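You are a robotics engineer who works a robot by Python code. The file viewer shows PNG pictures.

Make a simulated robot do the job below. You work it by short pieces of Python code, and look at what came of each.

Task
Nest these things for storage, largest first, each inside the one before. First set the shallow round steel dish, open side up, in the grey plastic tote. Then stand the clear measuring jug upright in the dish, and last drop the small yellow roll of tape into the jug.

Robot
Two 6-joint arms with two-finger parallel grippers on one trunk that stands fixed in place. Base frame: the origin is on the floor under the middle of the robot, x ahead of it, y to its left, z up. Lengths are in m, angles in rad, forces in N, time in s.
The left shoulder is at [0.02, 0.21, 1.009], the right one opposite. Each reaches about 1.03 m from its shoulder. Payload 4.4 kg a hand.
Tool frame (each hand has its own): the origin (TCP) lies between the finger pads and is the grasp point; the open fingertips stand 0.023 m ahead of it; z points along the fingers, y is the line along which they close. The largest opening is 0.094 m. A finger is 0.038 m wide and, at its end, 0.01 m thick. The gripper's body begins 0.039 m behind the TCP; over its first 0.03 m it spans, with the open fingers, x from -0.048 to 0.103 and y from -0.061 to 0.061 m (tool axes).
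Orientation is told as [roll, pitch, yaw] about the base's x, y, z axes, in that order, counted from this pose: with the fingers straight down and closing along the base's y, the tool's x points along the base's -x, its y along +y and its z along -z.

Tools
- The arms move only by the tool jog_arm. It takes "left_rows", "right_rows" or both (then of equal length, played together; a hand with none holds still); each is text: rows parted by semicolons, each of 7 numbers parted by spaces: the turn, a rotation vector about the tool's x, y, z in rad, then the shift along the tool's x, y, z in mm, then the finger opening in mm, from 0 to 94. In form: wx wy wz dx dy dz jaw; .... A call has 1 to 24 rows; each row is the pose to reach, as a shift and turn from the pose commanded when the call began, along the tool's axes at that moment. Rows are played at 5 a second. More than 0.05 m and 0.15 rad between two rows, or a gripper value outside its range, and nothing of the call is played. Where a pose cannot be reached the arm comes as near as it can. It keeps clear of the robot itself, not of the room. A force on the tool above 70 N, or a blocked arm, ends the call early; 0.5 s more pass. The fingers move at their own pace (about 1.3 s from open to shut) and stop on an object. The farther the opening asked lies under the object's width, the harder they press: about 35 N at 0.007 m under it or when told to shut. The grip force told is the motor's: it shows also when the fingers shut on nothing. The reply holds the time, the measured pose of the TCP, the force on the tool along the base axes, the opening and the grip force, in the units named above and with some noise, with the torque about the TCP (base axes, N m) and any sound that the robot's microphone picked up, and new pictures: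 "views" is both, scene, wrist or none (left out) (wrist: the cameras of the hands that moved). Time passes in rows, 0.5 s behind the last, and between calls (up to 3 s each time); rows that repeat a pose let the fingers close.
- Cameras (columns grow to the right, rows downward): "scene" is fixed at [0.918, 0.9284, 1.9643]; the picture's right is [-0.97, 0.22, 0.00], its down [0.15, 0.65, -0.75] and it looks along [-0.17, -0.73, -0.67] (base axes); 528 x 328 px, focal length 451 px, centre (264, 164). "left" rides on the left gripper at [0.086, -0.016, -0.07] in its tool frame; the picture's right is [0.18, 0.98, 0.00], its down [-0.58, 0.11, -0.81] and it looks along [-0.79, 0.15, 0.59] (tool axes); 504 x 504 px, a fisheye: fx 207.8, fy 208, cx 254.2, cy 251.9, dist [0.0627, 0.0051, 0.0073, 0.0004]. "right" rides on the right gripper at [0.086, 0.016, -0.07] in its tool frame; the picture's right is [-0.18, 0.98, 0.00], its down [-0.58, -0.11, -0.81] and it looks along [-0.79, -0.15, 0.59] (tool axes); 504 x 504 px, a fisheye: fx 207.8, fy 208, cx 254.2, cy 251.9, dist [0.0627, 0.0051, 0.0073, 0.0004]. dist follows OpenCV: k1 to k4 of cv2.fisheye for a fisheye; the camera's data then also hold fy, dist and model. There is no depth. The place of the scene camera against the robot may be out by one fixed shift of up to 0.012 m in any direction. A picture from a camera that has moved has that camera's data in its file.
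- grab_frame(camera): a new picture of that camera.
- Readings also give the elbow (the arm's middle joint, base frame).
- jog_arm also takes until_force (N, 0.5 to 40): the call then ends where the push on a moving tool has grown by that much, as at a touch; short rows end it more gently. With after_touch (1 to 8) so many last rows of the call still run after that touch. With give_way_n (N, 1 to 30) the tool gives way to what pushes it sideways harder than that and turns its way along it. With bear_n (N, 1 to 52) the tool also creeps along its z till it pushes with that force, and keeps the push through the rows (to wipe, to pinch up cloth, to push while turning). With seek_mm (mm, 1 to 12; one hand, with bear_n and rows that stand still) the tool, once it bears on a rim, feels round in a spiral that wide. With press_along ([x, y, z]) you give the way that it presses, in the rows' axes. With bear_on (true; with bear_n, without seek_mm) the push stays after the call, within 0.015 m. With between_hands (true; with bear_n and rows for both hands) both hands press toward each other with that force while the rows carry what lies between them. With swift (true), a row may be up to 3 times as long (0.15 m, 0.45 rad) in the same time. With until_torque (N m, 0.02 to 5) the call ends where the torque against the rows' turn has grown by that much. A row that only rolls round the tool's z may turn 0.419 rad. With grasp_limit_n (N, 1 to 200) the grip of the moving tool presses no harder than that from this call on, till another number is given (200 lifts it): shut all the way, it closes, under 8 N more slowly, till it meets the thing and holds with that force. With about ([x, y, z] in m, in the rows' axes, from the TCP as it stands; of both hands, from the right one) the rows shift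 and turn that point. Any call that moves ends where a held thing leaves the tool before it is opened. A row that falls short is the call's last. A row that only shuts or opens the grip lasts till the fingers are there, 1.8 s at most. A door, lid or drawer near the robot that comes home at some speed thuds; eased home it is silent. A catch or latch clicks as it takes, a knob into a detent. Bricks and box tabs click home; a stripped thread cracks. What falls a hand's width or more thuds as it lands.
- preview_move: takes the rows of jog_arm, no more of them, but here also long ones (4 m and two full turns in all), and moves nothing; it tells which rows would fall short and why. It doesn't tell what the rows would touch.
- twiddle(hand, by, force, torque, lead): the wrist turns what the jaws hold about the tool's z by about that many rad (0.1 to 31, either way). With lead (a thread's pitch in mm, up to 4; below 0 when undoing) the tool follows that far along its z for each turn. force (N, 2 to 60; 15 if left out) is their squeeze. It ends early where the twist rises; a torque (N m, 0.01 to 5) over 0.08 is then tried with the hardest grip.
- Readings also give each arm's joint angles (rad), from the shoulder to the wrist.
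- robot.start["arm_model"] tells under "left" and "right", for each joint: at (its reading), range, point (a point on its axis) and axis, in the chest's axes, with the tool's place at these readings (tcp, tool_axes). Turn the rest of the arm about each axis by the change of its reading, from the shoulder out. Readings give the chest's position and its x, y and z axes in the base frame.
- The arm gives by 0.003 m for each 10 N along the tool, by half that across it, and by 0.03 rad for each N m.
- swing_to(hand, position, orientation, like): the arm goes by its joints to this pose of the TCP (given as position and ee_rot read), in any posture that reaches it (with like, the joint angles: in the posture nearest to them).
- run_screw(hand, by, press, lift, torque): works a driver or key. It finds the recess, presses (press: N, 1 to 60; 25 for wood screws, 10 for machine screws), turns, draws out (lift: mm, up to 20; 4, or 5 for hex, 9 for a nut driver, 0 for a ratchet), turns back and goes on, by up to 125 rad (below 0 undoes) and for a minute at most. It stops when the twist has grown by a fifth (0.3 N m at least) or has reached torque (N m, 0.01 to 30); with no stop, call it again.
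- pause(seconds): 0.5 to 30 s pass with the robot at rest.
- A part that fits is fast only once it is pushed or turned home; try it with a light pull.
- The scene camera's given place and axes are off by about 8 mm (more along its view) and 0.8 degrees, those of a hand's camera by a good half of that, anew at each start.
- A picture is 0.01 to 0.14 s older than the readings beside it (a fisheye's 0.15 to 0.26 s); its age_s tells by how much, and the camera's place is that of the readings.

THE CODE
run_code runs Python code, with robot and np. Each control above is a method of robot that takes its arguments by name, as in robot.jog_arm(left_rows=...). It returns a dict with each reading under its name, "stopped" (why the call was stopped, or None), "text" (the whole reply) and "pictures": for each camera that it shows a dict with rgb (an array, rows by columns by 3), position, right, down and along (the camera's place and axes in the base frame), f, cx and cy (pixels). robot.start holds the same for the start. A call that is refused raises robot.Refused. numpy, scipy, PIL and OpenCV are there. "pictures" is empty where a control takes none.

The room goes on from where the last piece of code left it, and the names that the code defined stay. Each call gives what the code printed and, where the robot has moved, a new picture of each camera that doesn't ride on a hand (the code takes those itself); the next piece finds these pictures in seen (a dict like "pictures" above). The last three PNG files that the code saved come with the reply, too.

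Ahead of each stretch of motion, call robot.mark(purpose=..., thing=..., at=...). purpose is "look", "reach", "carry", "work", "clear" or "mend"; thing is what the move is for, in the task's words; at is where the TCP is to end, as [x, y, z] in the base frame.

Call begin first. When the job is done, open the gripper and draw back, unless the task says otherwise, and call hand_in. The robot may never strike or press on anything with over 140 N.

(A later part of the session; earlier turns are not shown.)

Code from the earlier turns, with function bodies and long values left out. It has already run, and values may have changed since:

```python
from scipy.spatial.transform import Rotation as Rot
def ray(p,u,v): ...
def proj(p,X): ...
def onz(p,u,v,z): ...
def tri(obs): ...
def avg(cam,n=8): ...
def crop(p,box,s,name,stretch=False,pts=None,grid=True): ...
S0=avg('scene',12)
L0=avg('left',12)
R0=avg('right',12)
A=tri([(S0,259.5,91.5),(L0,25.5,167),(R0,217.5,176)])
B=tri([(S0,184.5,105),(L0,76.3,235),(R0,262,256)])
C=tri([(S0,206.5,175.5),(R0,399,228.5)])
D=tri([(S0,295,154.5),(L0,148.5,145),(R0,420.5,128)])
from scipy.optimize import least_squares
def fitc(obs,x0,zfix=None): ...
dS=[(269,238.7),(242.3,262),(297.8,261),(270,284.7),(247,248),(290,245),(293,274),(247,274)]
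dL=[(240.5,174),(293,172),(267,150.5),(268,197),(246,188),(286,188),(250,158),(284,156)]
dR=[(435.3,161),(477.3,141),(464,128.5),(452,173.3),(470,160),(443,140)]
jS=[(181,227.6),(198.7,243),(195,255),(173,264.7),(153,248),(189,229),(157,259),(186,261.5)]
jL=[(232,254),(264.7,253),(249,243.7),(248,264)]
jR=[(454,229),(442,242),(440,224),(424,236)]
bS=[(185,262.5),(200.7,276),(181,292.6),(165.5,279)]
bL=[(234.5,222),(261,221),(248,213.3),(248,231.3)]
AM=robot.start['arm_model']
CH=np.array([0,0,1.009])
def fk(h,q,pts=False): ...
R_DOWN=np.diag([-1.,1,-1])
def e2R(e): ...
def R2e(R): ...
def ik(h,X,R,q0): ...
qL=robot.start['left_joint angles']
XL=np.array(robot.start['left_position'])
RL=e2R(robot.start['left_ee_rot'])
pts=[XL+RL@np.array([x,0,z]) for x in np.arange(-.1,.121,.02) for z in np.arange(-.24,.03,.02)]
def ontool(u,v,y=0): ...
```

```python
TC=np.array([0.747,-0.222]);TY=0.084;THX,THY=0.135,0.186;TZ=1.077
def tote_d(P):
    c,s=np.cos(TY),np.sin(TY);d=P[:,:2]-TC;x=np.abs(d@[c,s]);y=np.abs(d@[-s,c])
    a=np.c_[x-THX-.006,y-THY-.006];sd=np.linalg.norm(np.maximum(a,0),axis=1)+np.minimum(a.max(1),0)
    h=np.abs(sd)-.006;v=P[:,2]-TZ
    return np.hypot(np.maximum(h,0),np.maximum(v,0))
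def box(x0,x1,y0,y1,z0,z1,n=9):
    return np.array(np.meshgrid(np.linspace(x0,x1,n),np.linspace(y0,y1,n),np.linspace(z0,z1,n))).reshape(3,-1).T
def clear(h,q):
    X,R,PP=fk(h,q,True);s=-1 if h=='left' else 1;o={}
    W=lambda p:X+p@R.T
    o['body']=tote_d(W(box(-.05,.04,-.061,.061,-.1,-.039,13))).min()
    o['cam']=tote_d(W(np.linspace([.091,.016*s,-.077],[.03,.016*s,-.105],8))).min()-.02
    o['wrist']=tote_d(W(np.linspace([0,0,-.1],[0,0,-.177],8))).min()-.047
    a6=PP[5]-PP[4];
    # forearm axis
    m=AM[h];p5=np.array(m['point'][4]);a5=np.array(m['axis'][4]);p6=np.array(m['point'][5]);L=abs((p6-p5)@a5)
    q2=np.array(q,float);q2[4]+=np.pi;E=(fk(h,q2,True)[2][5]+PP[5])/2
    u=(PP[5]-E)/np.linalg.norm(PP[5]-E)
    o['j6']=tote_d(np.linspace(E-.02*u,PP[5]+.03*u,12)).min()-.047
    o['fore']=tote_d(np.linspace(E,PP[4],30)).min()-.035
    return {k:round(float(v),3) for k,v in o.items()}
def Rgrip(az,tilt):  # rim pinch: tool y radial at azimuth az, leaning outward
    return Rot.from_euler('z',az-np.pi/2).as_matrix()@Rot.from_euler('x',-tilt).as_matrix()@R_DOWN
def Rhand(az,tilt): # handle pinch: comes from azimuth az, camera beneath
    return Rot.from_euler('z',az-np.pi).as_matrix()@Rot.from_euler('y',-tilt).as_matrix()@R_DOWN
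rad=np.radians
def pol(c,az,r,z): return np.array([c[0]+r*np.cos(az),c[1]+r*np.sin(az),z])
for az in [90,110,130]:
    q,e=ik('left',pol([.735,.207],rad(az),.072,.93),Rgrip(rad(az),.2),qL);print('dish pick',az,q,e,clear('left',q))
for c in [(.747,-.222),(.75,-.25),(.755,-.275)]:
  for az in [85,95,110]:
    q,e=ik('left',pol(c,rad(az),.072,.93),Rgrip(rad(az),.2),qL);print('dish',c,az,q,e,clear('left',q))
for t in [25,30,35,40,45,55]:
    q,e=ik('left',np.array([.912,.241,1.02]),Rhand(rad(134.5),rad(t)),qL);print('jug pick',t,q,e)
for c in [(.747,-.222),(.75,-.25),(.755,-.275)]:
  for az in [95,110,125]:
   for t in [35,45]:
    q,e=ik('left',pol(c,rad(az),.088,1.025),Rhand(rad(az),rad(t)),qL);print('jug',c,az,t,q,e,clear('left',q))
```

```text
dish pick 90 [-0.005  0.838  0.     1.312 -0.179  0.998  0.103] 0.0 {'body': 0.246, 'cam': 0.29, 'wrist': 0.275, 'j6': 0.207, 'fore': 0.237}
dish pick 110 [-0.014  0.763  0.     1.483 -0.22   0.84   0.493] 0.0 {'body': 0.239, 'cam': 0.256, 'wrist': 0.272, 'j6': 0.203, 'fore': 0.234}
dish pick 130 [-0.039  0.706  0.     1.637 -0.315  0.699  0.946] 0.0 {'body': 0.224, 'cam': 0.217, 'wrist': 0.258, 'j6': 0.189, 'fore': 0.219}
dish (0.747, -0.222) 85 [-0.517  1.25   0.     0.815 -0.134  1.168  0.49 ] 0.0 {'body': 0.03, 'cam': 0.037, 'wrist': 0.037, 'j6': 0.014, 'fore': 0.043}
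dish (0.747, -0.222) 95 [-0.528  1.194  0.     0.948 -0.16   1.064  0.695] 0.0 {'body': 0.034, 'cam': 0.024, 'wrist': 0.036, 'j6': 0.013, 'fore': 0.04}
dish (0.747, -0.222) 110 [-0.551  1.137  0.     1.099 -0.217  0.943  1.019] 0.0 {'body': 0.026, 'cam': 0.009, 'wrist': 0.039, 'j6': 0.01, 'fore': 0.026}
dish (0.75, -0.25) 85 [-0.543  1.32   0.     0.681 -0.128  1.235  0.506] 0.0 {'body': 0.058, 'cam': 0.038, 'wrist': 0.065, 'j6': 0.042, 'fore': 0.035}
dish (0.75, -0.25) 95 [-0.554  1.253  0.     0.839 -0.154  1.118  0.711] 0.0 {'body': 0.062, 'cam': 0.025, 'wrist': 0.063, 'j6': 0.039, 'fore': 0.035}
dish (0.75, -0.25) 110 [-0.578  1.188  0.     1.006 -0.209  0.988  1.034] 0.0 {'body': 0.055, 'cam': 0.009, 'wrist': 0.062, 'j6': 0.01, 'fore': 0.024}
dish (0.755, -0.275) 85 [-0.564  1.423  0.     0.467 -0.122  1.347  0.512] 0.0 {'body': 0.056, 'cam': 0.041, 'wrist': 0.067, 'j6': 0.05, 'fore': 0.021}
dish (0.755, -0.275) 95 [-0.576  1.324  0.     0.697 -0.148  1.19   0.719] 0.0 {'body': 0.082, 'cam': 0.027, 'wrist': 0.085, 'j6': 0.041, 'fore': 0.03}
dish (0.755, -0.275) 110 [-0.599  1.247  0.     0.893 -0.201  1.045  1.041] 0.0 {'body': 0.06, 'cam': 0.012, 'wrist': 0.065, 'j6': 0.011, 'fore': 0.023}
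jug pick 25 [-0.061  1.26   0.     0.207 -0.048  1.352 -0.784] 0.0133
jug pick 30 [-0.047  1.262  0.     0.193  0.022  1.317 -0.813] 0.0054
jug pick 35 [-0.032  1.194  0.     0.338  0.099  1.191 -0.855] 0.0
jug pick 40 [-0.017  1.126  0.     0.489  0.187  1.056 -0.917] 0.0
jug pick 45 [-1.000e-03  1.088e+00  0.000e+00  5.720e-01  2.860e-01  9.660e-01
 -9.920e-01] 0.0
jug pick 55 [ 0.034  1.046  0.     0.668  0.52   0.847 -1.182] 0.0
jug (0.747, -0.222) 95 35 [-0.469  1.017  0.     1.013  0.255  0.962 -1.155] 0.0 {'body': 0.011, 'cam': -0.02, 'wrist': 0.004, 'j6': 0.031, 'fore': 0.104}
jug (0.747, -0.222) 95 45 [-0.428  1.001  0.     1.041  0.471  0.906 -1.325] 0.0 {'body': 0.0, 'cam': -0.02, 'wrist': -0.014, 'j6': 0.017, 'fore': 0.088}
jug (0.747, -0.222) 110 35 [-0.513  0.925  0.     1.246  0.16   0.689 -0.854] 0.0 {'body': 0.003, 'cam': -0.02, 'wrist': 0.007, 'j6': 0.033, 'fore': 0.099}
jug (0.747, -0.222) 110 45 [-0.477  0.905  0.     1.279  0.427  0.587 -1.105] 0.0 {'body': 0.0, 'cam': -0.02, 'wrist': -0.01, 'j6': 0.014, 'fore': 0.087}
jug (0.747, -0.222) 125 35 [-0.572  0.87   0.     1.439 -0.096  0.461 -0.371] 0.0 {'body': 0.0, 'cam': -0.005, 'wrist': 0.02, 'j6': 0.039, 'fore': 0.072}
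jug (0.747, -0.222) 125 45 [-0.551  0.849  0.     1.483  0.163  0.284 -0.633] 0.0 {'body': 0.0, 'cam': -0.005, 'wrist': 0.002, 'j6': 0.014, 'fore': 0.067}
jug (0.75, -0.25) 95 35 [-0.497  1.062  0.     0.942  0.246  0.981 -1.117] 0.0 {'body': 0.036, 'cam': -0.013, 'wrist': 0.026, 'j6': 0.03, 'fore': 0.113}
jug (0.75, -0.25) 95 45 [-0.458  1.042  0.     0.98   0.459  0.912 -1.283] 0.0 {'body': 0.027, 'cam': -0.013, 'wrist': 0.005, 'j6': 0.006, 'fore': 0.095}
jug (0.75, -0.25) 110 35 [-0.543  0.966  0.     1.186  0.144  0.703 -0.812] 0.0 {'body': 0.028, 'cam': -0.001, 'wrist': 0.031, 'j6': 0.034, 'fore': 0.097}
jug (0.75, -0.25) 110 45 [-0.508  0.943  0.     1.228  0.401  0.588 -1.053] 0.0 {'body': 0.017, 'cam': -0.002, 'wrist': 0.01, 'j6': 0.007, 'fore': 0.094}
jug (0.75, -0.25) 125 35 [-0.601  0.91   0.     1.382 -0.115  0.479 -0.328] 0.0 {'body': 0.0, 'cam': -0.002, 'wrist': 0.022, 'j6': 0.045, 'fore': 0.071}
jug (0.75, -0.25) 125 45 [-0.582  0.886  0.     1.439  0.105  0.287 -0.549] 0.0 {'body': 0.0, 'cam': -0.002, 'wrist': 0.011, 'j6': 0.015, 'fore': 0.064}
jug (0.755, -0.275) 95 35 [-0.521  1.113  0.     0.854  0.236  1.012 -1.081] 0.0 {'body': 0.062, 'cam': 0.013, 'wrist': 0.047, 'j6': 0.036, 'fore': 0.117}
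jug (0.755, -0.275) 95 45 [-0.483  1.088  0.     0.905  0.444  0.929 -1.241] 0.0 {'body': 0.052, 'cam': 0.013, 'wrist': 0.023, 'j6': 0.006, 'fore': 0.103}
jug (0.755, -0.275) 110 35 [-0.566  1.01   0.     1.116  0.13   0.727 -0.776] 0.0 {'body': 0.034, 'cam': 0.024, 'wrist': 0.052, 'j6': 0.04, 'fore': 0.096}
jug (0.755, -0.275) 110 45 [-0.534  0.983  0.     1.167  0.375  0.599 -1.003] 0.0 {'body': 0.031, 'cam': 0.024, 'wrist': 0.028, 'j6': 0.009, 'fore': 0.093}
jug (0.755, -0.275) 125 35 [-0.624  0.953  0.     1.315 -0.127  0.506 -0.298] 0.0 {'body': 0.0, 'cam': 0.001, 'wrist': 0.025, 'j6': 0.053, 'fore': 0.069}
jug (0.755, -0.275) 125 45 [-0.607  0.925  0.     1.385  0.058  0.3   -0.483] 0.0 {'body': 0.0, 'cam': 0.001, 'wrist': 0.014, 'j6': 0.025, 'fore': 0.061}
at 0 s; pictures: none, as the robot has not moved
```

```python
from scipy.spatial.transform import Slerp
from scipy.ndimage import gaussian_filter1d
CMD={h:[np.array(AM[h]['tcp'])+CH,Rot.from_matrix(np.array(AM[h]['tool_axes'])).as_matrix(),94.] for h in AM}
LAST={'r':robot.start}
def path(h,wps,v=.042,w=.125,blend=.025,nmin=3):
    X0,R0_,j0=CMD[h];W=[(X0,R0_,j0)]+[(np.array(a,float),b,c) for a,b,c in wps]
    S=[0]
    for a,b in zip(W[:-1],W[1:]):
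        S.append(S[-1]+max(np.linalg.norm(a[0]-b[0]),Rot.from_matrix(a[1].T@b[1]).magnitude()*v/w,1e-4))
    V=np.array([np.r_[Rot.from_matrix(R0_.T@r).as_rotvec(),R0_.T@(x-X0),j] for x,r,j in W])
    s=np.linspace(0,S[-1],600);F=np.array([np.interp(s,S,V[:,k]) for k in range(7)]).T
    if len(W)>2 and blend>0:
        E=np.r_[2*F[0]-F[:0:-1],F,2*F[-1]-F[-2::-1]]
        F=gaussian_filter1d(E,blend/(s[1]-s[0]),axis=0)[599:1199]
    n=nmin
    while True:
        k=np.arange(n);sp=np.minimum(1,np.minimum((k+.8)/2.2,(n-k-.3)/2.6))
        if S[-1]*sp.max()/sp.sum()<=v: break
        n+=1
    t=np.cumsum(sp)/sp.sum()*S[-1]
    return np.array([np.interp(t,s,F[:,k]) for k in range(7)]).T
def txt(rows): return '; '.join('%.5f %.5f %.5f %.2f %.2f %.2f %.1f'%(*r[:3],*(r[3:6]*1000),min(94,max(0,r[6]))) for r in rows)
def poses(h,rows):
    X0,R0_,_=CMD[h];return [(X0+R0_@r[3:6],R0_@Rot.from_rotvec(r[:3]).as_matrix(),r[6]) for r in rows]
def show(r,h):
    print(h,'stop:',r['stopped'],*[f"{k}={r.get(h+'_'+k)}" for k in ['position','ee_rot','force','ft_torque','opening','grasp_force','joint angles']],'t',r['time_s'])
    for l in r['text'].splitlines():
        if not l.startswith(('left_','right_','chest','time_s')): print('  |',l)
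def play(rows,**kw):
    n=max(len(x) for x in rows.values())
    rows={h:np.r_[x,np.repeat(x[-1:],n-len(x),0)] for h,x in rows.items()}
    r=robot.jog_arm(**{h+'_rows':txt(x) for h,x in rows.items()},**kw);LAST['r']=r
    for h,x in rows.items():
        if r['stopped']: CMD[h]=[np.array(r[h+'_position']),e2R(r[h+'_ee_rot']),x[-1][6]]
        else: CMD[h]=list(poses(h,x)[-1])
        show(r,h)
    return r
def check(h,rows):
    q=LAST['r'][h+'_joint angles'];out={}
    for X,R,j in poses(h,rows):
        q,e=ik(h,X,R,q)
        for k,v in {**clear(h,q),'-ikerr':-e}.items(): out[k]=min(out.get(k,9),v)
    print(len(rows),'rows',out,'q',q)
    print(robot.preview_move(**{h+'_rows':txt(rows)})['text'])
Rg=Rgrip(rad(90),.18);Xg=pol([.735,.207],rad(90),.072,.93)
Xp=Xg-Rg[:,2]*.085
rows=path('left',[(Xp-Rg[:,2]*.07,Rg,50),(Xp,Rg,50)]);check('left',rows)
robot.mark(purpose='reach',thing='shallow round steel dish',at=Xp.round(3).tolist())
r=play({'left':rows})
L1=avg('left',10);S1=avg('scene',10)
crop(L1,(0,0,504,504),2,'a.png');crop(S1,(140,170,340,328),6,'b.png')
```

```text
13 rows {'body': 0.26, 'cam': 0.303, 'wrist': 0.29, 'j6': 0.243, 'fore': 0.271, '-ikerr': -0.0} q [-0.03   0.763  0.     1.229 -0.186  1.16   0.105]
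every row is in reach
left stop: None position=[0.7358, 0.2954, 1.015] ee_rot=[-0.179, 0.0, 0.001] force=[0.0, 0.7, 0.2] ft_torque=[-0.02, 0.0, 0.06] opening=0.0515 grasp_force=0.1 joint angles=[-0.03, 0.766, 0.0, 1.22, -0.185, 1.166, 0.103] t 3.1
  | left joints allow a turn about the tool's z of: [2.967, -2.793]
at 3 s; pictures: scene, a.png, b.png
```

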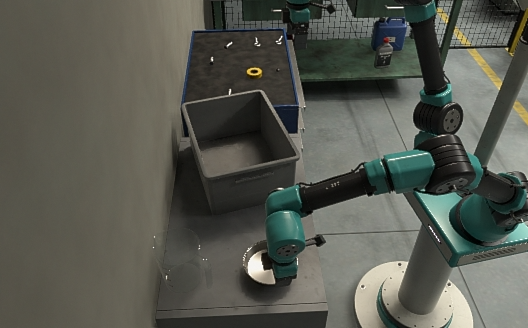

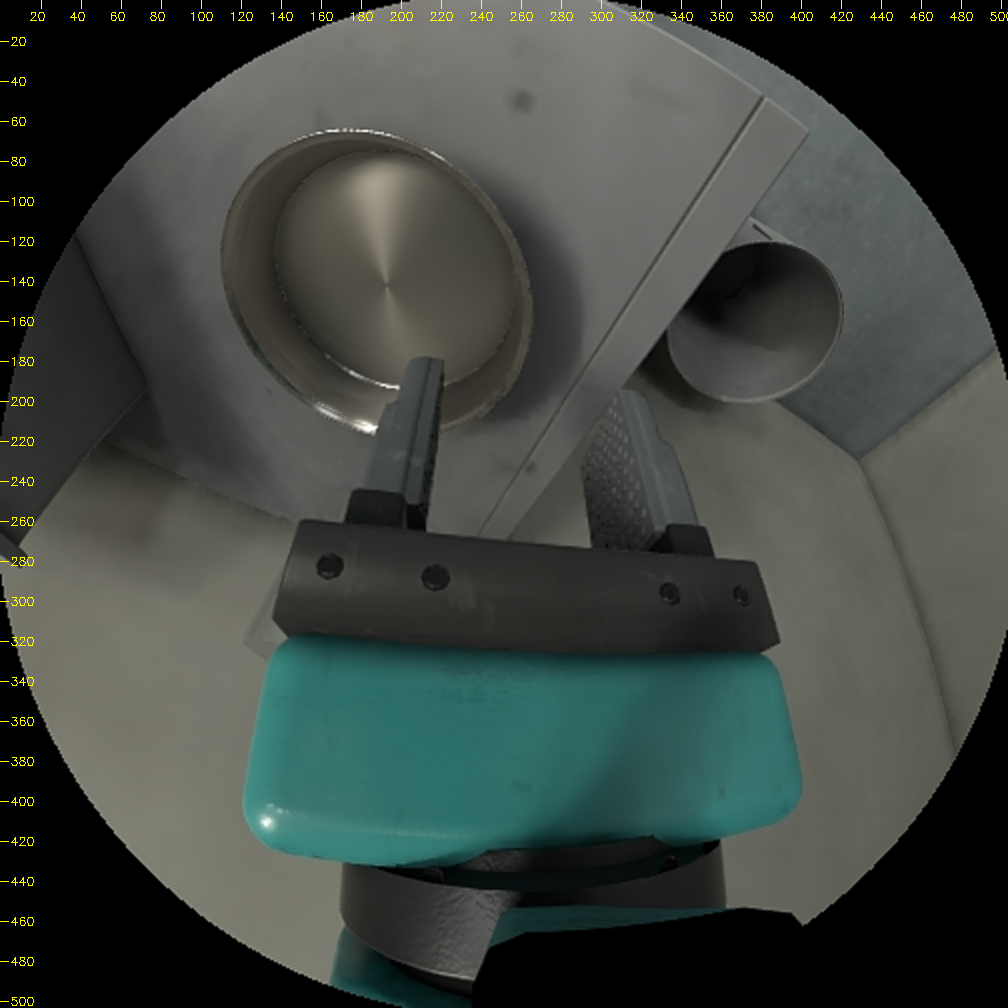

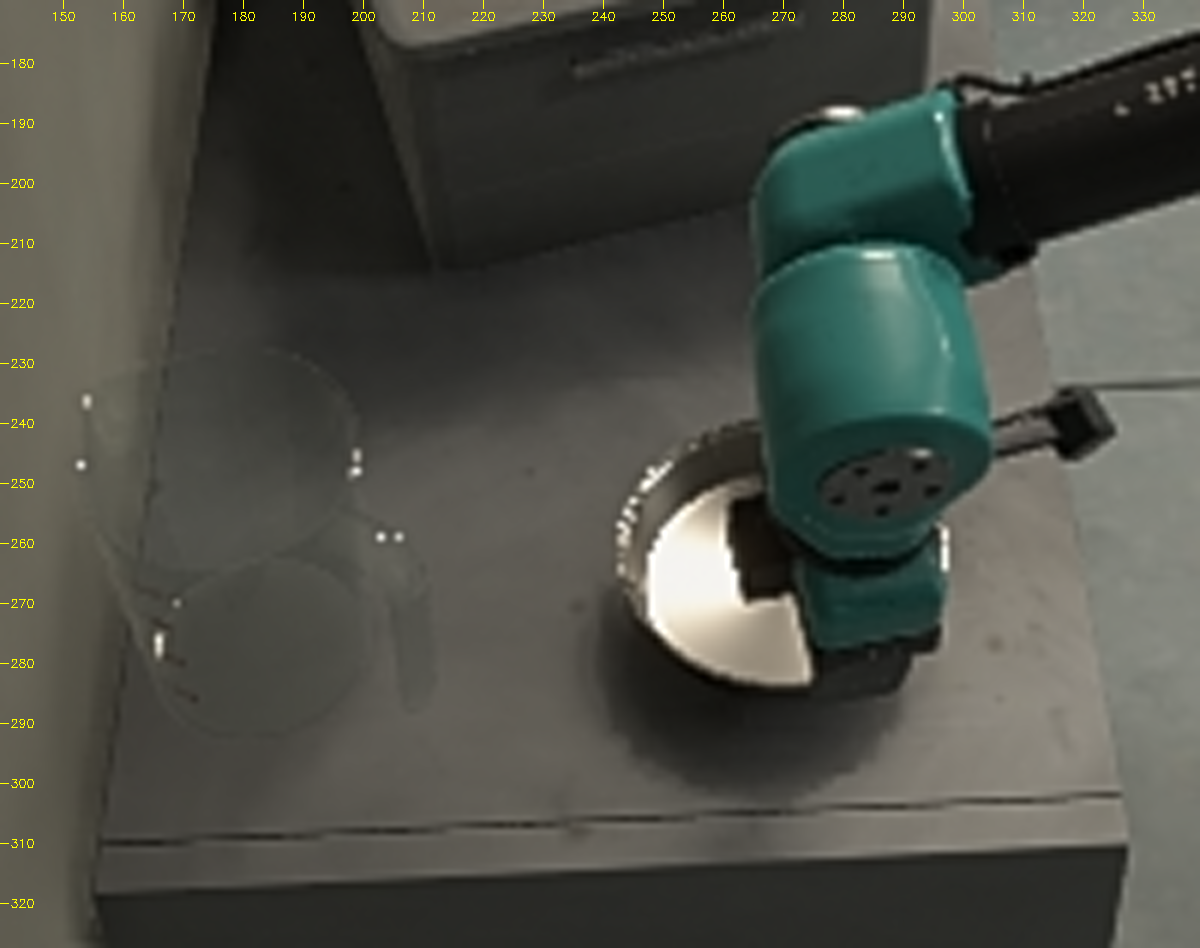

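```python
print('dish floor',tri([(L0,266.3,170),(L1,192.5,142.3)]),tri([(S0,269.8,267),(L0,266.3,170),(R0,450.8,147.8),(L1,192.5,142.3)]))
print('spot',tri([(L0,288.4,142.8),(L1,260.5,49.5)]))
print('spot2',tri([(L0,289,200.6),(L1,265,233.5)]))
print('corner',tri([(L0,329,141),(L1,404,65.5)]))
print('toteC',tri([(S0,212,214),(L1,72,193)]))
crop(L1,(100,40,285,230),6,'a.png',stretch=True)
```

```text
dish floor (array([0.7478, 0.2128, 0.8934]), [0.0009, 0.0009]) (array([0.7379, 0.2118, 0.9109]), [0.0067, 0.0019, 0.0017, 0.0082])
spot (array([0.6551, 0.2619, 0.8825]), [0.0012, 0.0012])
spot2 (array([0.8642, 0.3123, 0.8825]), [0.0019, 0.0019])
corner (array([0.6282, 0.374 , 0.8838]), [0.0018, 0.0018])
toteC (array([ 0.8685, -0.0339,  0.8949]), [0.0076, 0.0076])
at 3 s; pictures: a.png
```

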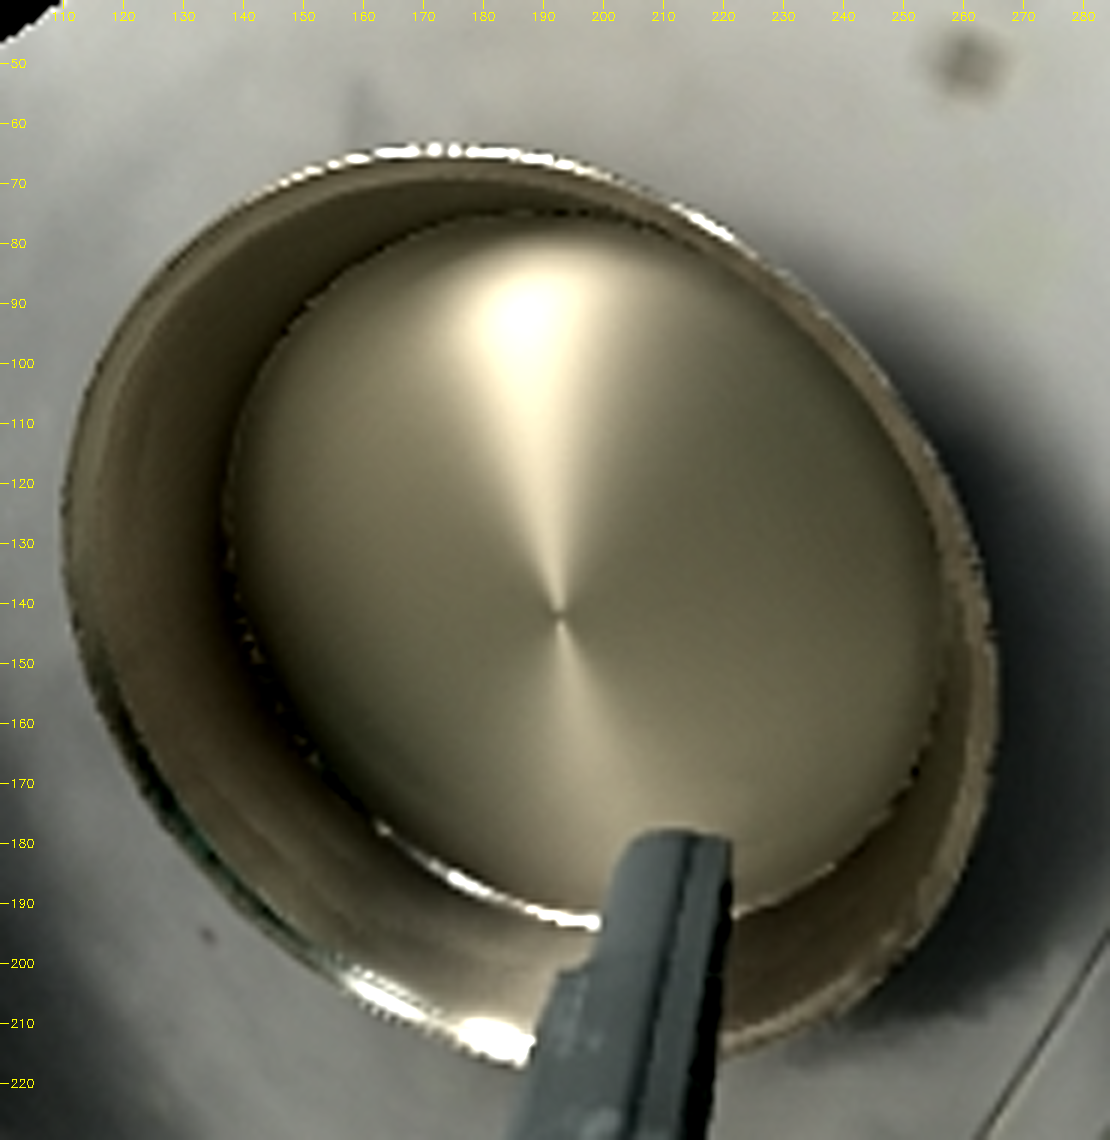

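```python
IM={'S0':(S0,0),'S1':(S1,0),'L0':(L0,1),'L1':(L1,1),'R0':(R0,2)}
def corr(p,c):
    q=dict(p);M=np.c_[p['right'],p['down'],p['along']];M2=M@Rot.from_rotvec(c[3:]).as_matrix()
    q['position']=np.array(p['position'])+M@c[:3];q['right'],q['down'],q['along']=M2.T;return q
OB={'dishf':[('S0',269.8,267),('L0',266.3,170),('R0',450.8,147.8),('L1',192.7,142)],
't1':[('S0',305.3,276.7),('L0',288.4,142.8),('R0',469.3,117),('L1',260.5,50)],
't2':[('L0',289,200.6),('L1',265,233.5),('S0',235.5,307.8)],
't3':[('L0',329,141),('L1',404,65.5),('S0',327.3,310.3)],
't4':[('L0',98.7,123.5),('R0',280.7,115.3)],'t5':[('L0',95.7,101.7),('R0',280.3,88.3)],
't6':[('L0',61,86.5),('R0',228,74.5)],
't7':[('L0',231,192.3),('L1',134,195.5),('S0',227.7,248),('R0',434.3,171.5)],
'A':[('S0',259.5,91.5),('L0',25.5,167),('R0',217.5,176)],'B':[('S0',184.5,105),('L0',76.3,235),('R0',262,256)],
'C':[('S0',206.5,175.5),('R0',399,228.5)],'D':[('S0',295,154.5),('L0',148.5,145),('R0',420.5,128)],
'ring':[('L0',95,160),('R0',266.5,164),('S0',238.5,146.5)],'fB':[('L0',98.3,200.5),('R0',261.5,212)],
'jugb':[('S0',183.5,277.5),('L0',247.7,222),('R0',420.5,204.5)],'Tape':[('S0',253.7,71),('R0',108.7,175)],
'hb':[('S0',208.5,287.5),('L0',268.3,217.5),('R0',445,195.5)],'hk':[('S0',207,265),('L0',271,240),('R0',458.5,215)],
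'blue1':[('S0',297,105),('R0',177.5,85.5)],'blue2':[('S0',192.5,30.3),('R0',73,248)]}
KN=[('S1',319.5,240,np.array(r['left_position'])+e2R(r['left_ee_rot'])@[.093,-.017,-.076],2.)]
def BA():
    names=list(OB);x0=np.r_[np.zeros(18),.885,np.concatenate([tri([(IM[i][0],u,v) for i,u,v in OB[n]])[0] for n in names])]
    sg=np.r_[.006,.006,.01,[.009]*3,[.003]*3,[.005]*3,[.003]*3,[.005]*3]
    def f(x):
        cs={k:corr(p,x[6*c:6*c+6]) for k,(p,c) in IM.items()};res=list(x[:18]/sg)
        for j,n in enumerate(names):
            X=x[19+3*j:22+3*j]
            for i,u,v in OB[n]: res+=list((proj(cs[i],X)[0]-[u,v])/.6)
            if n[0]=='t': res.append((X[2]-x[18])/.0007)
        for i,u,v,X,s in KN: res+=list((proj(cs[i],X)[0]-[u,v])/s)
        return np.array(res)
    s=least_squares(f,x0,loss='soft_l1',f_scale=2,x_scale=.01);x=s.x
    sd=np.sqrt(np.diag(np.linalg.inv(s.jac.T@s.jac)))
    print('cam',x[:18].reshape(3,6).round(4),'table',x[18].round(4),sd[18].round(4),'rms',np.sqrt(np.mean(s.fun**2)).round(2),np.abs(s.fun).max().round(1))
    PT={n:x[19+3*j:22+3*j] for j,n in enumerate(names)}
    for j,n in enumerate(names): print(n,PT[n].round(4),sd[19+3*j:22+3*j].round(4))
    return x[:18].reshape(3,6),PT
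CE,PT=BA()
cS=lambda p:corr(p,CE[0]);cL=lambda p:corr(p,CE[1]);cR=lambda p:corr(p,CE[2])
d1=[(174,63.3),(140,74),(120,93),(109.5,130),(117,165),(145,197),(185,217),(222,215.5),(250,199),(266,153),(258,118),(235,88),(205,70)]
print('rim',fitc([(cL(L1),d1),(cL(L0),dL),(cS(S0),dS),(cR(R0),dR)],[.73,.2,.95,.075]))
f1=[(188,74.7),(160,82),(143,101),(137.3,125),(143,152),(163,177.5),(197,193),(224,191.5),(248,174),(257,147)]
print('floor',fitc([(cL(L1),f1)],[.73,.2,.95,.075],zfix=PT['dishf'][2]))
for z in [.92,.925,.93,.935]: print(z,fitc([(cL(L1),d1)],[.73,.2,.95,.075],zfix=z))
```

```text
cam [[-0.0002  0.0045 -0.0093 -0.0061 -0.0021  0.005 ]
 [-0.0027  0.0013 -0.005  -0.0038  0.0076 -0.0008]
 [ 0.0044 -0.0032  0.0064 -0.0007 -0.0014  0.005 ]] table 0.8926 0.003 rms 3.03 33.9
dishf [0.7434 0.2145 0.9041] [0.0029 0.0026 0.0032]
t1 [0.6526 0.2618 0.8924] [0.0028 0.0026 0.003 ]
t2 [0.8583 0.3126 0.8927] [0.0032 0.0027 0.003 ]
t3 [0.6255 0.3726 0.8925] [0.0028 0.0027 0.003 ]
t4 [ 0.6113 -0.2772  0.8925] [0.0034 0.0031 0.0031]
t5 [ 0.549  -0.2663  0.8925] [0.0033 0.003  0.0031]
t6 [ 0.4924 -0.3657  0.8925] [0.0034 0.0033 0.0031]
t7 [0.8452 0.1163 0.8932] [0.0032 0.0029 0.003 ]
A [ 0.6319 -0.4156  1.0701] [0.0035 0.0035 0.0035]
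B [ 0.9022 -0.3955  1.068 ] [0.004  0.0036 0.0034]
C [ 0.8744 -0.0189  1.0694] [0.0033 0.0031 0.0031]
D [ 0.6    -0.0452  1.0716] [0.0029 0.0026 0.003 ]
ring [ 0.732  -0.3378  0.8923] [0.0037 0.0035 0.0041]
fB [ 0.8977 -0.3912  0.9003] [0.0056 0.0042 0.0056]
jugb [0.9821 0.1862 0.8921] [0.0036 0.0033 0.0039]
Tape [ 0.5872 -0.7261  0.9685] [0.0042 0.0078 0.0067]
hb [0.9194 0.2526 0.9221] [0.0033 0.0031 0.0036]
hk [0.9166 0.2516 1.02  ] [0.0033 0.0031 0.0034]
blue1 [ 0.4726 -0.455   0.9578] [0.0035 0.0041 0.0056]
blue2 [ 0.7986 -1.204   0.9559] [0.0061 0.0138 0.0076]
rim (array([0.7431, 0.2139, 0.9334, 0.076 ]), np.float64(0.0035))
floor (array([0.7437, 0.2145, 0.9499, 0.0642]), np.float64(0.0004))
0.92 (array([0.7527, 0.2074, 0.9453, 0.083 ]), np.float64(0.0024))
0.925 (array([0.7496, 0.2099, 0.95  , 0.0806]), np.float64(0.0023))
0.93 (array([0.7465, 0.2124, 0.95  , 0.0781]), np.float64(0.0023))
0.935 (array([0.7435, 0.2148, 0.95  , 0.0757]), np.float64(0.0022))
at 3 s; pictures: none, as the robot has not moved
```

```python
def resid():
    for n in OB: print(n,[(i,(proj(corr(IM[i][0],CE[IM[i][1]]),PT[n])[0]-[u,v]).round(1).tolist()) for i,u,v in OB[n]])
    for i,u,v,X,s in KN: print('kn',proj(corr(IM[i][0],CE[IM[i][1]]),X)[0]-[u,v])
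resid()
crop(R0,(0,70,230,260),5,'a.png',stretch=True)
```

```text
dishf [('S0', [-0.3, -0.3]), ('L0', [0.2, 0.5]), ('R0', [-0.1, -0.5]), ('L1', [0.0, -0.1])]
t1 [('S0', [-0.1, 0.2]), ('L0', [0.3, 0.2]), ('R0', [0.7, -0.4]), ('L1', [-0.3, 0.0])]
t2 [('L0', [0.2, 0.4]), ('L1', [-0.3, -0.1]), ('S0', [0.2, 0.4])]
t3 [('L0', [0.2, 0.5]), ('L1', [-0.1, -0.1]), ('S0', [0.2, -0.1])]
t4 [('L0', [-0.4, -0.2]), ('R0', [0.3, 0.2])]
t5 [('L0', [-0.3, -0.1]), ('R0', [0.2, 0.1])]
t6 [('L0', [-0.6, -0.3]), ('R0', [0.4, 0.2])]
t7 [('L0', [0.5, -0.1]), ('L1', [0.3, -0.6]), ('S0', [0.4, 0.3]), ('R0', [-20.3, 4.0])]
A [('S0', [-0.5, -0.3]), ('L0', [-0.0, 0.2]), ('R0', [0.1, -0.4])]
B [('S0', [0.1, -0.3]), ('L0', [0.4, 0.1]), ('R0', [-0.1, -0.1])]
C [('S0', [0.3, 0.2]), ('R0', [-0.1, 0.3])]
D [('S0', [0.8, 0.5]), ('L0', [-0.2, 0.4]), ('R0', [-0.1, 0.0])]
ring [('L0', [-0.4, 0.2]), ('R0', [0.2, -0.6]), ('S0', [-0.6, 0.0])]
fB [('L0', [0.0, -0.4]), ('R0', [0.0, 0.3])]
jugb [('S0', [0.3, -0.1]), ('L0', [0.8, 0.5]), ('R0', [-0.9, -0.0])]
Tape [('S0', [0.1, 0.1]), ('R0', [-0.0, 0.1])]
hb [('S0', [-0.0, -0.3]), ('L0', [0.9, 0.4]), ('R0', [-0.6, -0.4])]
hk [('S0', [-0.9, -0.1]), ('L0', [-0.5, -1.0]), ('R0', [1.6, -0.1])]
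blue1 [('S0', [0.1, 0.0]), ('R0', [-0.0, 0.0])]
blue2 [('S0', [-0.0, -0.1]), ('R0', [0.1, -0.1])]
kn [-2.19427908 -0.6413892 ]
at 3 s; pictures: a.png
```

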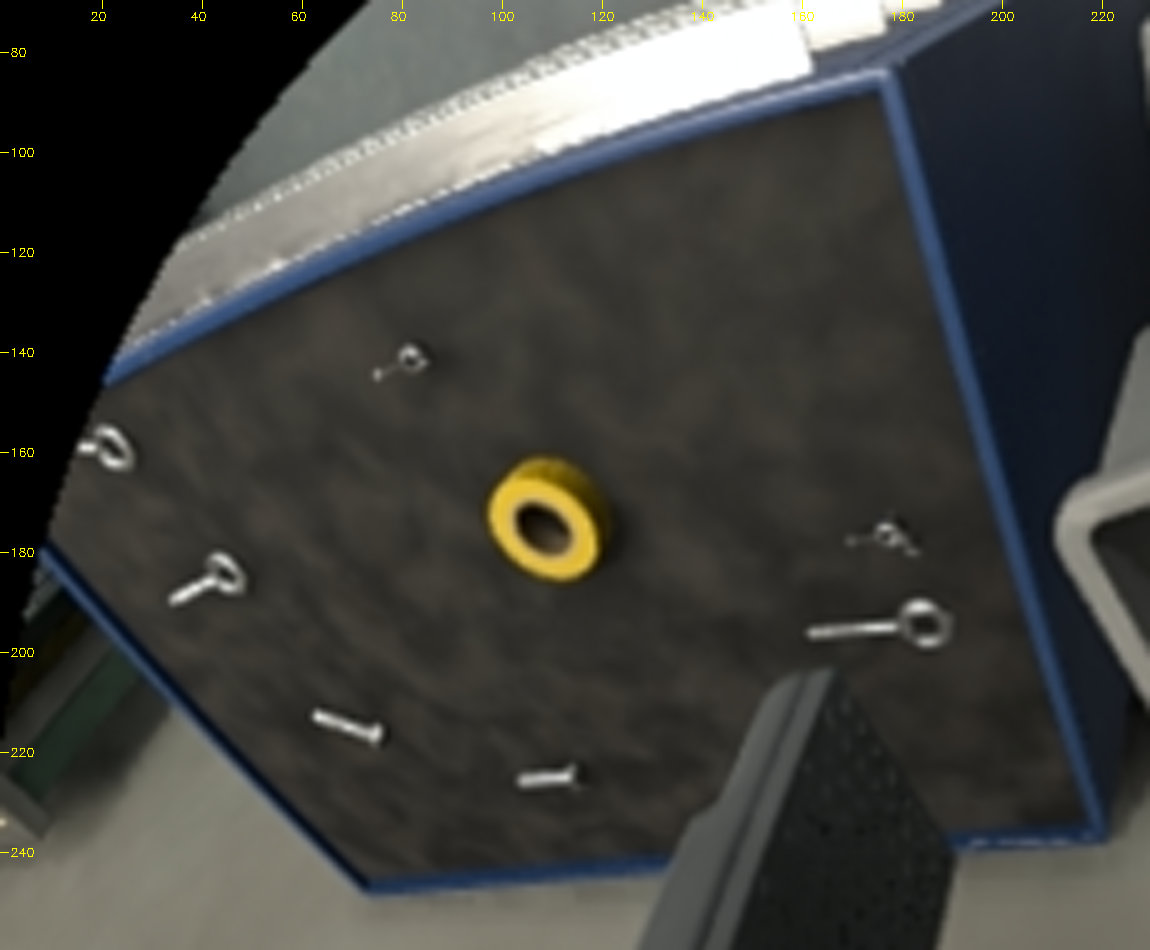

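```python
OB['t7']=OB['t7'][:3];OB['Tape']=[('S0',253.7,71),('R0',107.7,174.7)]
CE,PT=BA()
print('rim',fitc([(cL(L1),d1),(cL(L0),dL),(cS(S0),dS),(cR(R0),dR)],[.73,.2,.95,.075]))
print('floor',fitc([(cL(L1),f1)],[.73,.2,.95,.075],zfix=PT['dishf'][2]))
for z in [.92,.925,.93,.935]: print(z,fitc([(cL(L1),d1)],[.73,.2,.95,.075],zfix=z))
def fingerpts(X,R,op):
    p=[]
    for s in (-1,1):
        y=s*op/2
        p+=list(np.linspace([.019,y,.023],[-.019,y,.023],10))+list(np.linspace([.019,y,.023],[.019,y,-.03],12))+list(np.linspace([-.019,y,.023],[-.019,y,-.0],6))+list(np.linspace([.019,y,.023],[.019,y+s*.01,.023],5))
    return X+np.array(p)@R.T
fp=fingerpts(np.array(r['left_position']),e2R(r['left_ee_rot']),r['left_opening'])
crop(cL(L1),(165,160,365,285),6,'a.png',stretch=True,pts=fp)
crop(L1,(165,160,365,285),6,'b.png',stretch=True,pts=fp)
```

```text
cam [[ 0.0002  0.0044 -0.0107 -0.0062 -0.0026  0.0058]
 [-0.0029  0.001  -0.0048 -0.0038  0.007  -0.0008]
 [ 0.0036 -0.003   0.0063 -0.0003 -0.0007  0.004 ]] table 0.8911 0.0029 rms 0.66 2.2
dishf [0.7435 0.2141 0.9037] [0.0029 0.0026 0.0032]
t1 [0.6527 0.2614 0.8911] [0.0027 0.0026 0.003 ]
t2 [0.8593 0.3123 0.8913] [0.0032 0.0027 0.003 ]
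t3 [0.6256 0.3727 0.8911] [0.0028 0.0027 0.003 ]
t4 [ 0.6115 -0.278   0.8911] [0.0033 0.003  0.003 ]
t5 [ 0.5491 -0.2671  0.8911] [0.0032 0.003  0.003 ]
t6 [ 0.4924 -0.3669  0.891 ] [0.0033 0.0032 0.003 ]
t7 [0.8476 0.1138 0.8913] [0.0031 0.0028 0.003 ]
A [ 0.632  -0.4164  1.0698] [0.0034 0.0034 0.0035]
B [ 0.9024 -0.396   1.0678] [0.004  0.0035 0.0034]
C [ 0.8746 -0.019   1.0691] [0.0033 0.0031 0.0031]
D [ 0.5998 -0.0455  1.0712] [0.0029 0.0025 0.003 ]
ring [ 0.7321 -0.3385  0.8918] [0.0037 0.0034 0.0041]
fB [ 0.8973 -0.3915  0.9004] [0.0055 0.0041 0.0055]
jugb [0.9826 0.1859 0.8913] [0.0035 0.0033 0.0039]
Tape [ 0.5864 -0.7323  0.9653] [0.0042 0.0079 0.0068]
hb [0.9198 0.2525 0.9213] [0.0033 0.0031 0.0036]
hk [0.917  0.2513 1.0191] [0.0033 0.0031 0.0034]
blue1 [ 0.4725 -0.4562  0.957 ] [0.0034 0.004  0.0056]
blue2 [ 0.7989 -1.2036  0.9566] [0.006  0.0136 0.0075]
rim (array([0.7433, 0.2136, 0.9328, 0.0761]), np.float64(0.0037))
floor (array([0.7439, 0.2141, 0.95  , 0.0642]), np.float64(0.0004))
0.92 (array([0.7526, 0.2072, 0.9125, 0.0829]), np.float64(0.0024))
0.925 (array([0.7495, 0.2097, 0.95  , 0.0804]), np.float64(0.0023))
0.93 (array([0.7464, 0.2122, 0.912 , 0.078 ]), np.float64(0.0023))
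0.935 (array([0.7434, 0.2146, 0.912 , 0.0755]), np.float64(0.0022))
at 3 s; pictures: a.png, b.png
```

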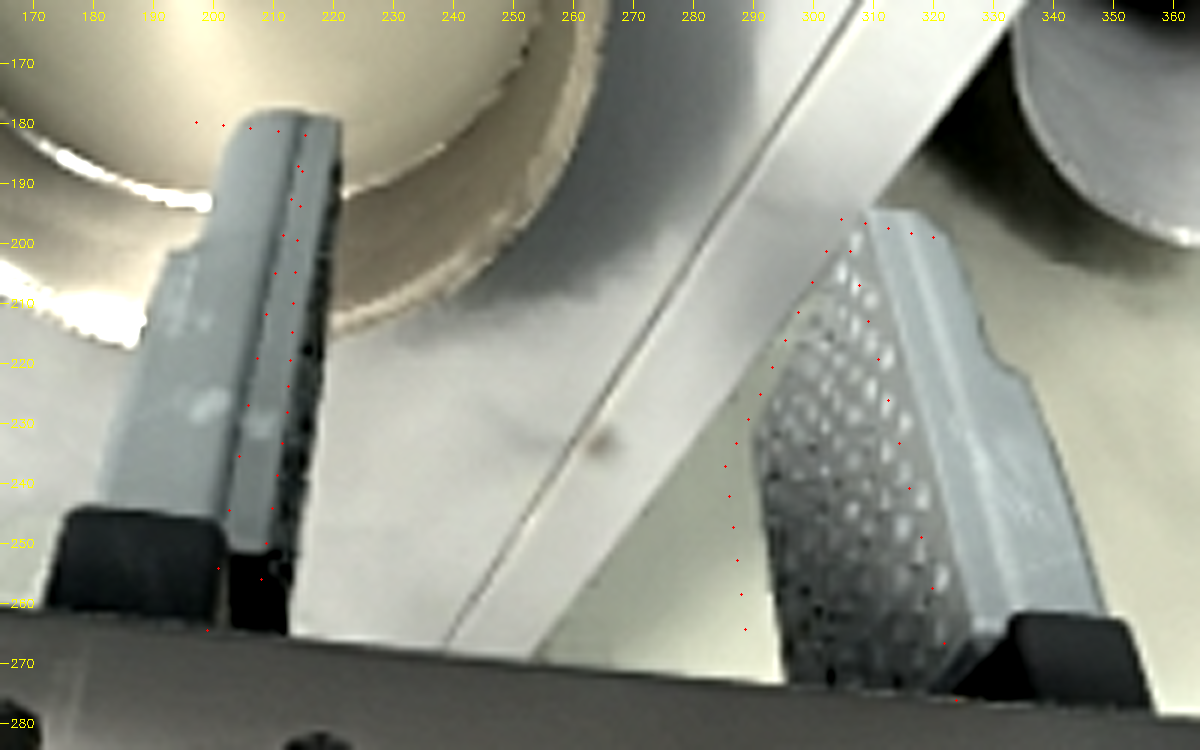

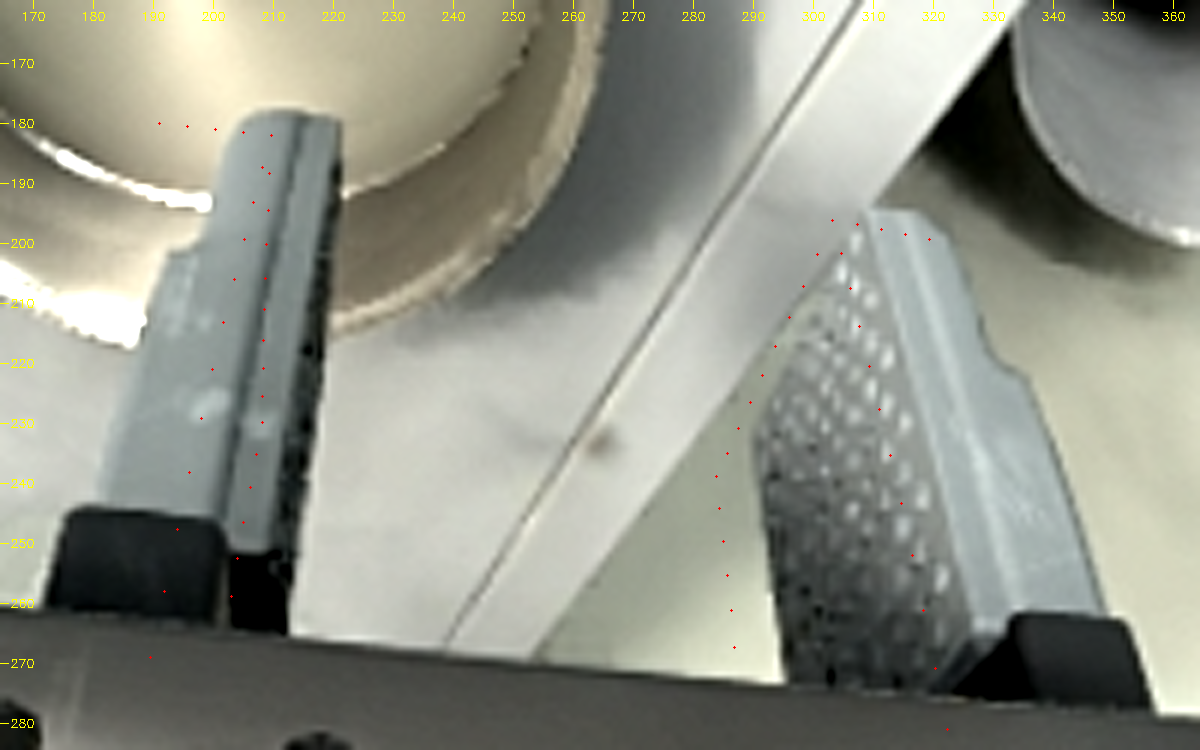

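```python
def TW(r,h,p): return np.array(r[h+'_position'])+e2R(r[h+'_ee_rot'])@np.array(p)
o=r['left_opening']/2;st=robot.start
KN=KN[:1]+[('L1',221.3,179.3,TW(r,'left',[.019,-o,.023]),1.5),('L1',309.3,194.3,TW(r,'left',[.019,o,.023]),1.5),('L1',290,232,TW(r,'left',[-.019,o,.023]),1.5),
('L0',184.8,175,TW(st,'left',[.019,-.047,.023]),1.5),('L0',315.5,236.5,TW(st,'left',[-.019,.047,.023]),1.5),
('R0',166,203,TW(st,'right',[.019,-.047,.023]),1.5),('R0',190.5,239.5,TW(st,'right',[-.019,-.047,.023]),1.5),('R0',331.5,177,TW(st,'right',[.019,.047,.023]),1.5),('R0',327,222,TW(st,'right',[-.019,.047,.023]),1.5)]
CE,PT=BA()
for i,u,v,X,s in KN: print('kn',(proj(corr(IM[i][0],CE[IM[i][1]]),X)[0]-[u,v]).round(1))
print('rim',fitc([(cL(L1),d1),(cL(L0),dL),(cS(S0),dS),(cR(R0),dR)],[.73,.2,.95,.075]))
print('floor',fitc([(cL(L1),f1)],[.73,.2,.95,.075],zfix=PT['dishf'][2]))
for z in [.925,.93,.935]: print(z,fitc([(cL(L1),d1)],[.73,.2,.95,.075],zfix=z))
def circ(c,r,z,n=60): return np.array([pol(c,a,r,z) for a in np.linspace(0,2*np.pi,n,endpoint=False)])
c=PT['dishf'];pp=np.r_[circ(c,.0755,c[2]+.031),circ(c,.0642,c[2]),circ(c,.063,PT['t1'][2])]
crop(cS(S0),(230,230,310,305),10,'a.png',stretch=70,pts=pp)
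crop(cR(R0),(425,115,490,180),12,'b.png',stretch=True,pts=pp)
crop(cL(L1),(100,40,285,230),5,'c.png',stretch=True,pts=pp)
```

```text
cam [[ 0.      0.0032 -0.0115 -0.0045 -0.0035  0.0061]
 [-0.0056  0.0035 -0.0063 -0.0052  0.0081 -0.0012]
 [ 0.0028  0.0008  0.0046 -0.0017 -0.0013  0.0028]] table 0.8945 0.0017 rms 0.71 2.1
dishf [0.7445 0.2122 0.907 ] [0.0013 0.001  0.0021]
t1 [0.6537 0.2595 0.8944] [0.001  0.0007 0.0018]
t2 [0.8603 0.3105 0.8947] [0.0018 0.001  0.0018]
t3 [0.6265 0.3707 0.8944] [0.0011 0.001  0.0018]
t4 [ 0.6129 -0.2798  0.8944] [0.0019 0.0016 0.0018]
t5 [ 0.5504 -0.269   0.8944] [0.0017 0.0015 0.0018]
t6 [ 0.4938 -0.3688  0.8943] [0.0018 0.0018 0.0018]
t7 [0.8488 0.112  0.8946] [0.0017 0.0014 0.0017]
A [ 0.6334 -0.4182  1.0733] [0.0019 0.0019 0.0025]
B [ 0.9036 -0.3975  1.0719] [0.0026 0.0022 0.0024]
C [ 0.8757 -0.0203  1.0729] [0.0021 0.002  0.0021]
D [ 0.6006 -0.0472  1.0751] [0.0013 0.0011 0.0017]
ring [ 0.7335 -0.3403  0.8956] [0.0023 0.0021 0.0031]
fB [ 0.8994 -0.3935  0.9038] [0.0047 0.003  0.005 ]
jugb [0.9836 0.1842 0.8949] [0.0023 0.0021 0.003 ]
Tape [ 0.5878 -0.7346  0.9696] [0.0026 0.0068 0.006 ]
hb [0.9207 0.2508 0.9248] [0.002  0.0019 0.0027]
hk [0.9179 0.2496 1.0225] [0.0021 0.0018 0.0025]
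blue1 [ 0.4737 -0.4581  0.9609] [0.0018 0.0025 0.0047]
blue2 [ 0.8006 -1.2061  0.9619] [0.0044 0.0126 0.0067]
kn [-1.6  0.4]
kn [-0.6 -1. ]
kn [-1.  -1.6]
kn [-1.3  1.7]
kn [1.5 0.3]
kn [1.1 1.4]
kn [-0.3 -1.1]
kn [0.6 2. ]
kn [ 0.  -1.4]
kn [-0.2  2.6]
rim (array([0.7443, 0.2117, 0.9362, 0.0761]), np.float64(0.0039))
floor (array([0.7449, 0.2122, 0.95  , 0.0642]), np.float64(0.0004))
0.925 (array([0.7526, 0.2062, 0.95  , 0.0821]), np.float64(0.0024))
0.93 (array([0.7495, 0.2087, 0.95  , 0.0796]), np.float64(0.0023))
0.935 (array([0.7464, 0.2112, 0.912 , 0.0772]), np.float64(0.0022))
at 3 s; pictures: a.png, b.png, c.png
```

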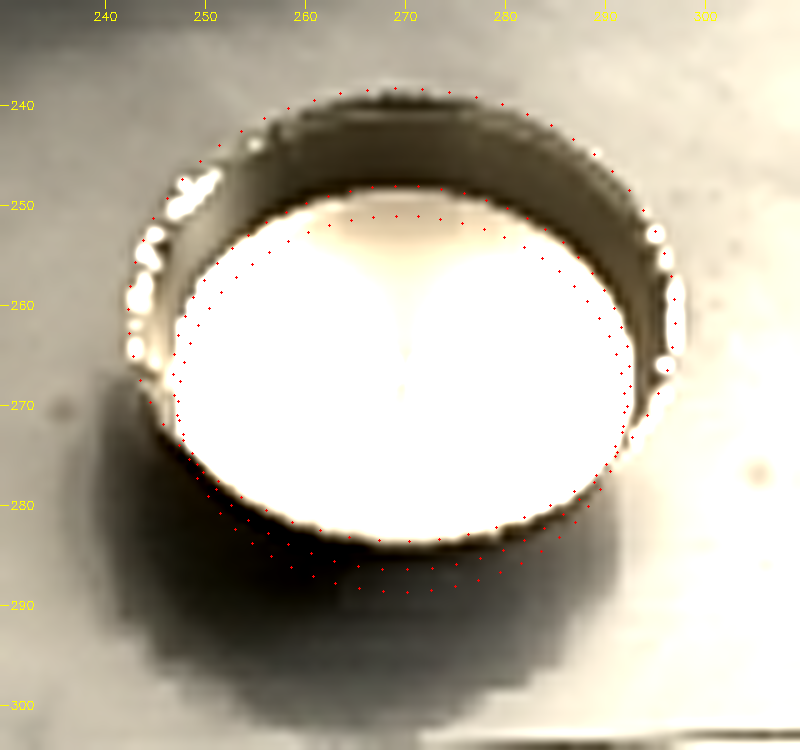

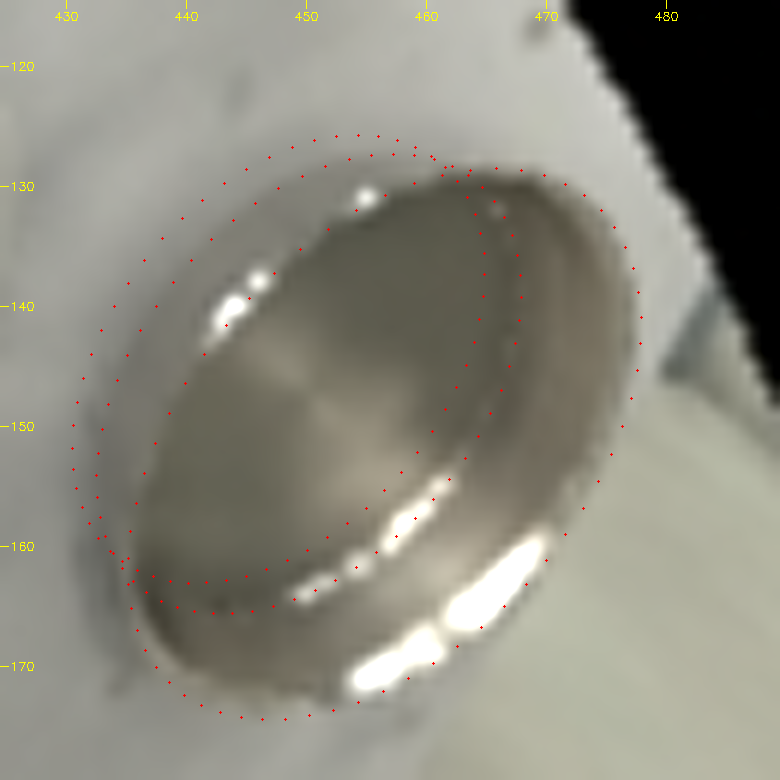

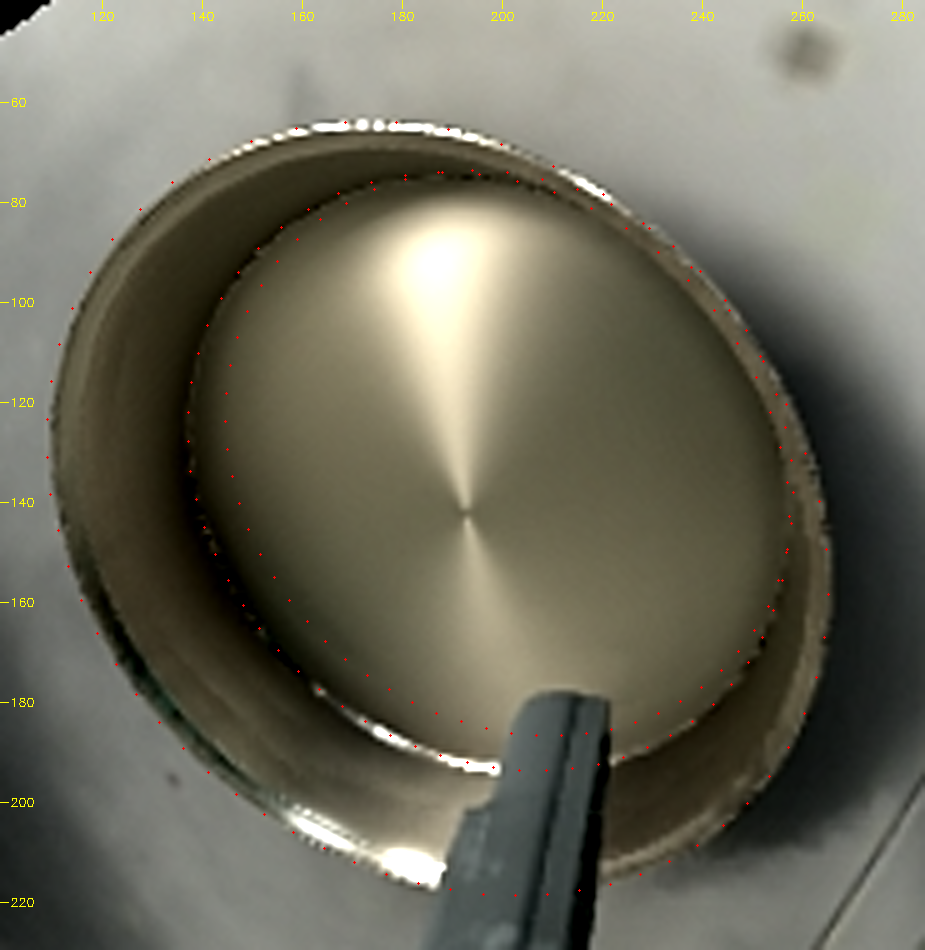

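```python
DC=np.array([.7446,.2122])
TC=np.mean([PT[k][:2] for k in 'ABCD'],0);TZ=1.076;THX,THY=.137,.188;TY=.083;print(TC)
Rg=Rgrip(rad(90),.24);Xg=pol(DC,rad(90),.0715,.9355)
rows=path('left',[(Xg-Rg[:,2]*.045,Rg,32),(Xg,Rg,30)],v=.022,blend=.01)
shut=rows[-1].copy();shut[6]=0
rows=np.r_[rows,rows[-1:],[shut]]
robot.mark(purpose='reach',thing='shallow round steel dish',at=Xg.round(3).tolist())
r=play({'left':rows})
L2=avg('left',6)
crop(cL(L2),(0,0,504,504),2,'a.png',pts=pp[:120])
```

```text
[ 0.75331258 -0.22080669]
left stop: None position=[0.744, 0.2813, 0.9381] ee_rot=[-0.261, -0.004, -0.008] force=[-3.0, -3.6, 6.8] ft_torque=[-1.04, 0.03, -0.27] opening=0.0061 grasp_force=35.0 joint angles=[0.009, 0.853, 0.0, 1.236, -0.101, 1.052, 0.033] t 5.5
  | left joints allow a turn about the tool's z of: [2.967, -2.967]
at 5 s; pictures: scene, a.png
```

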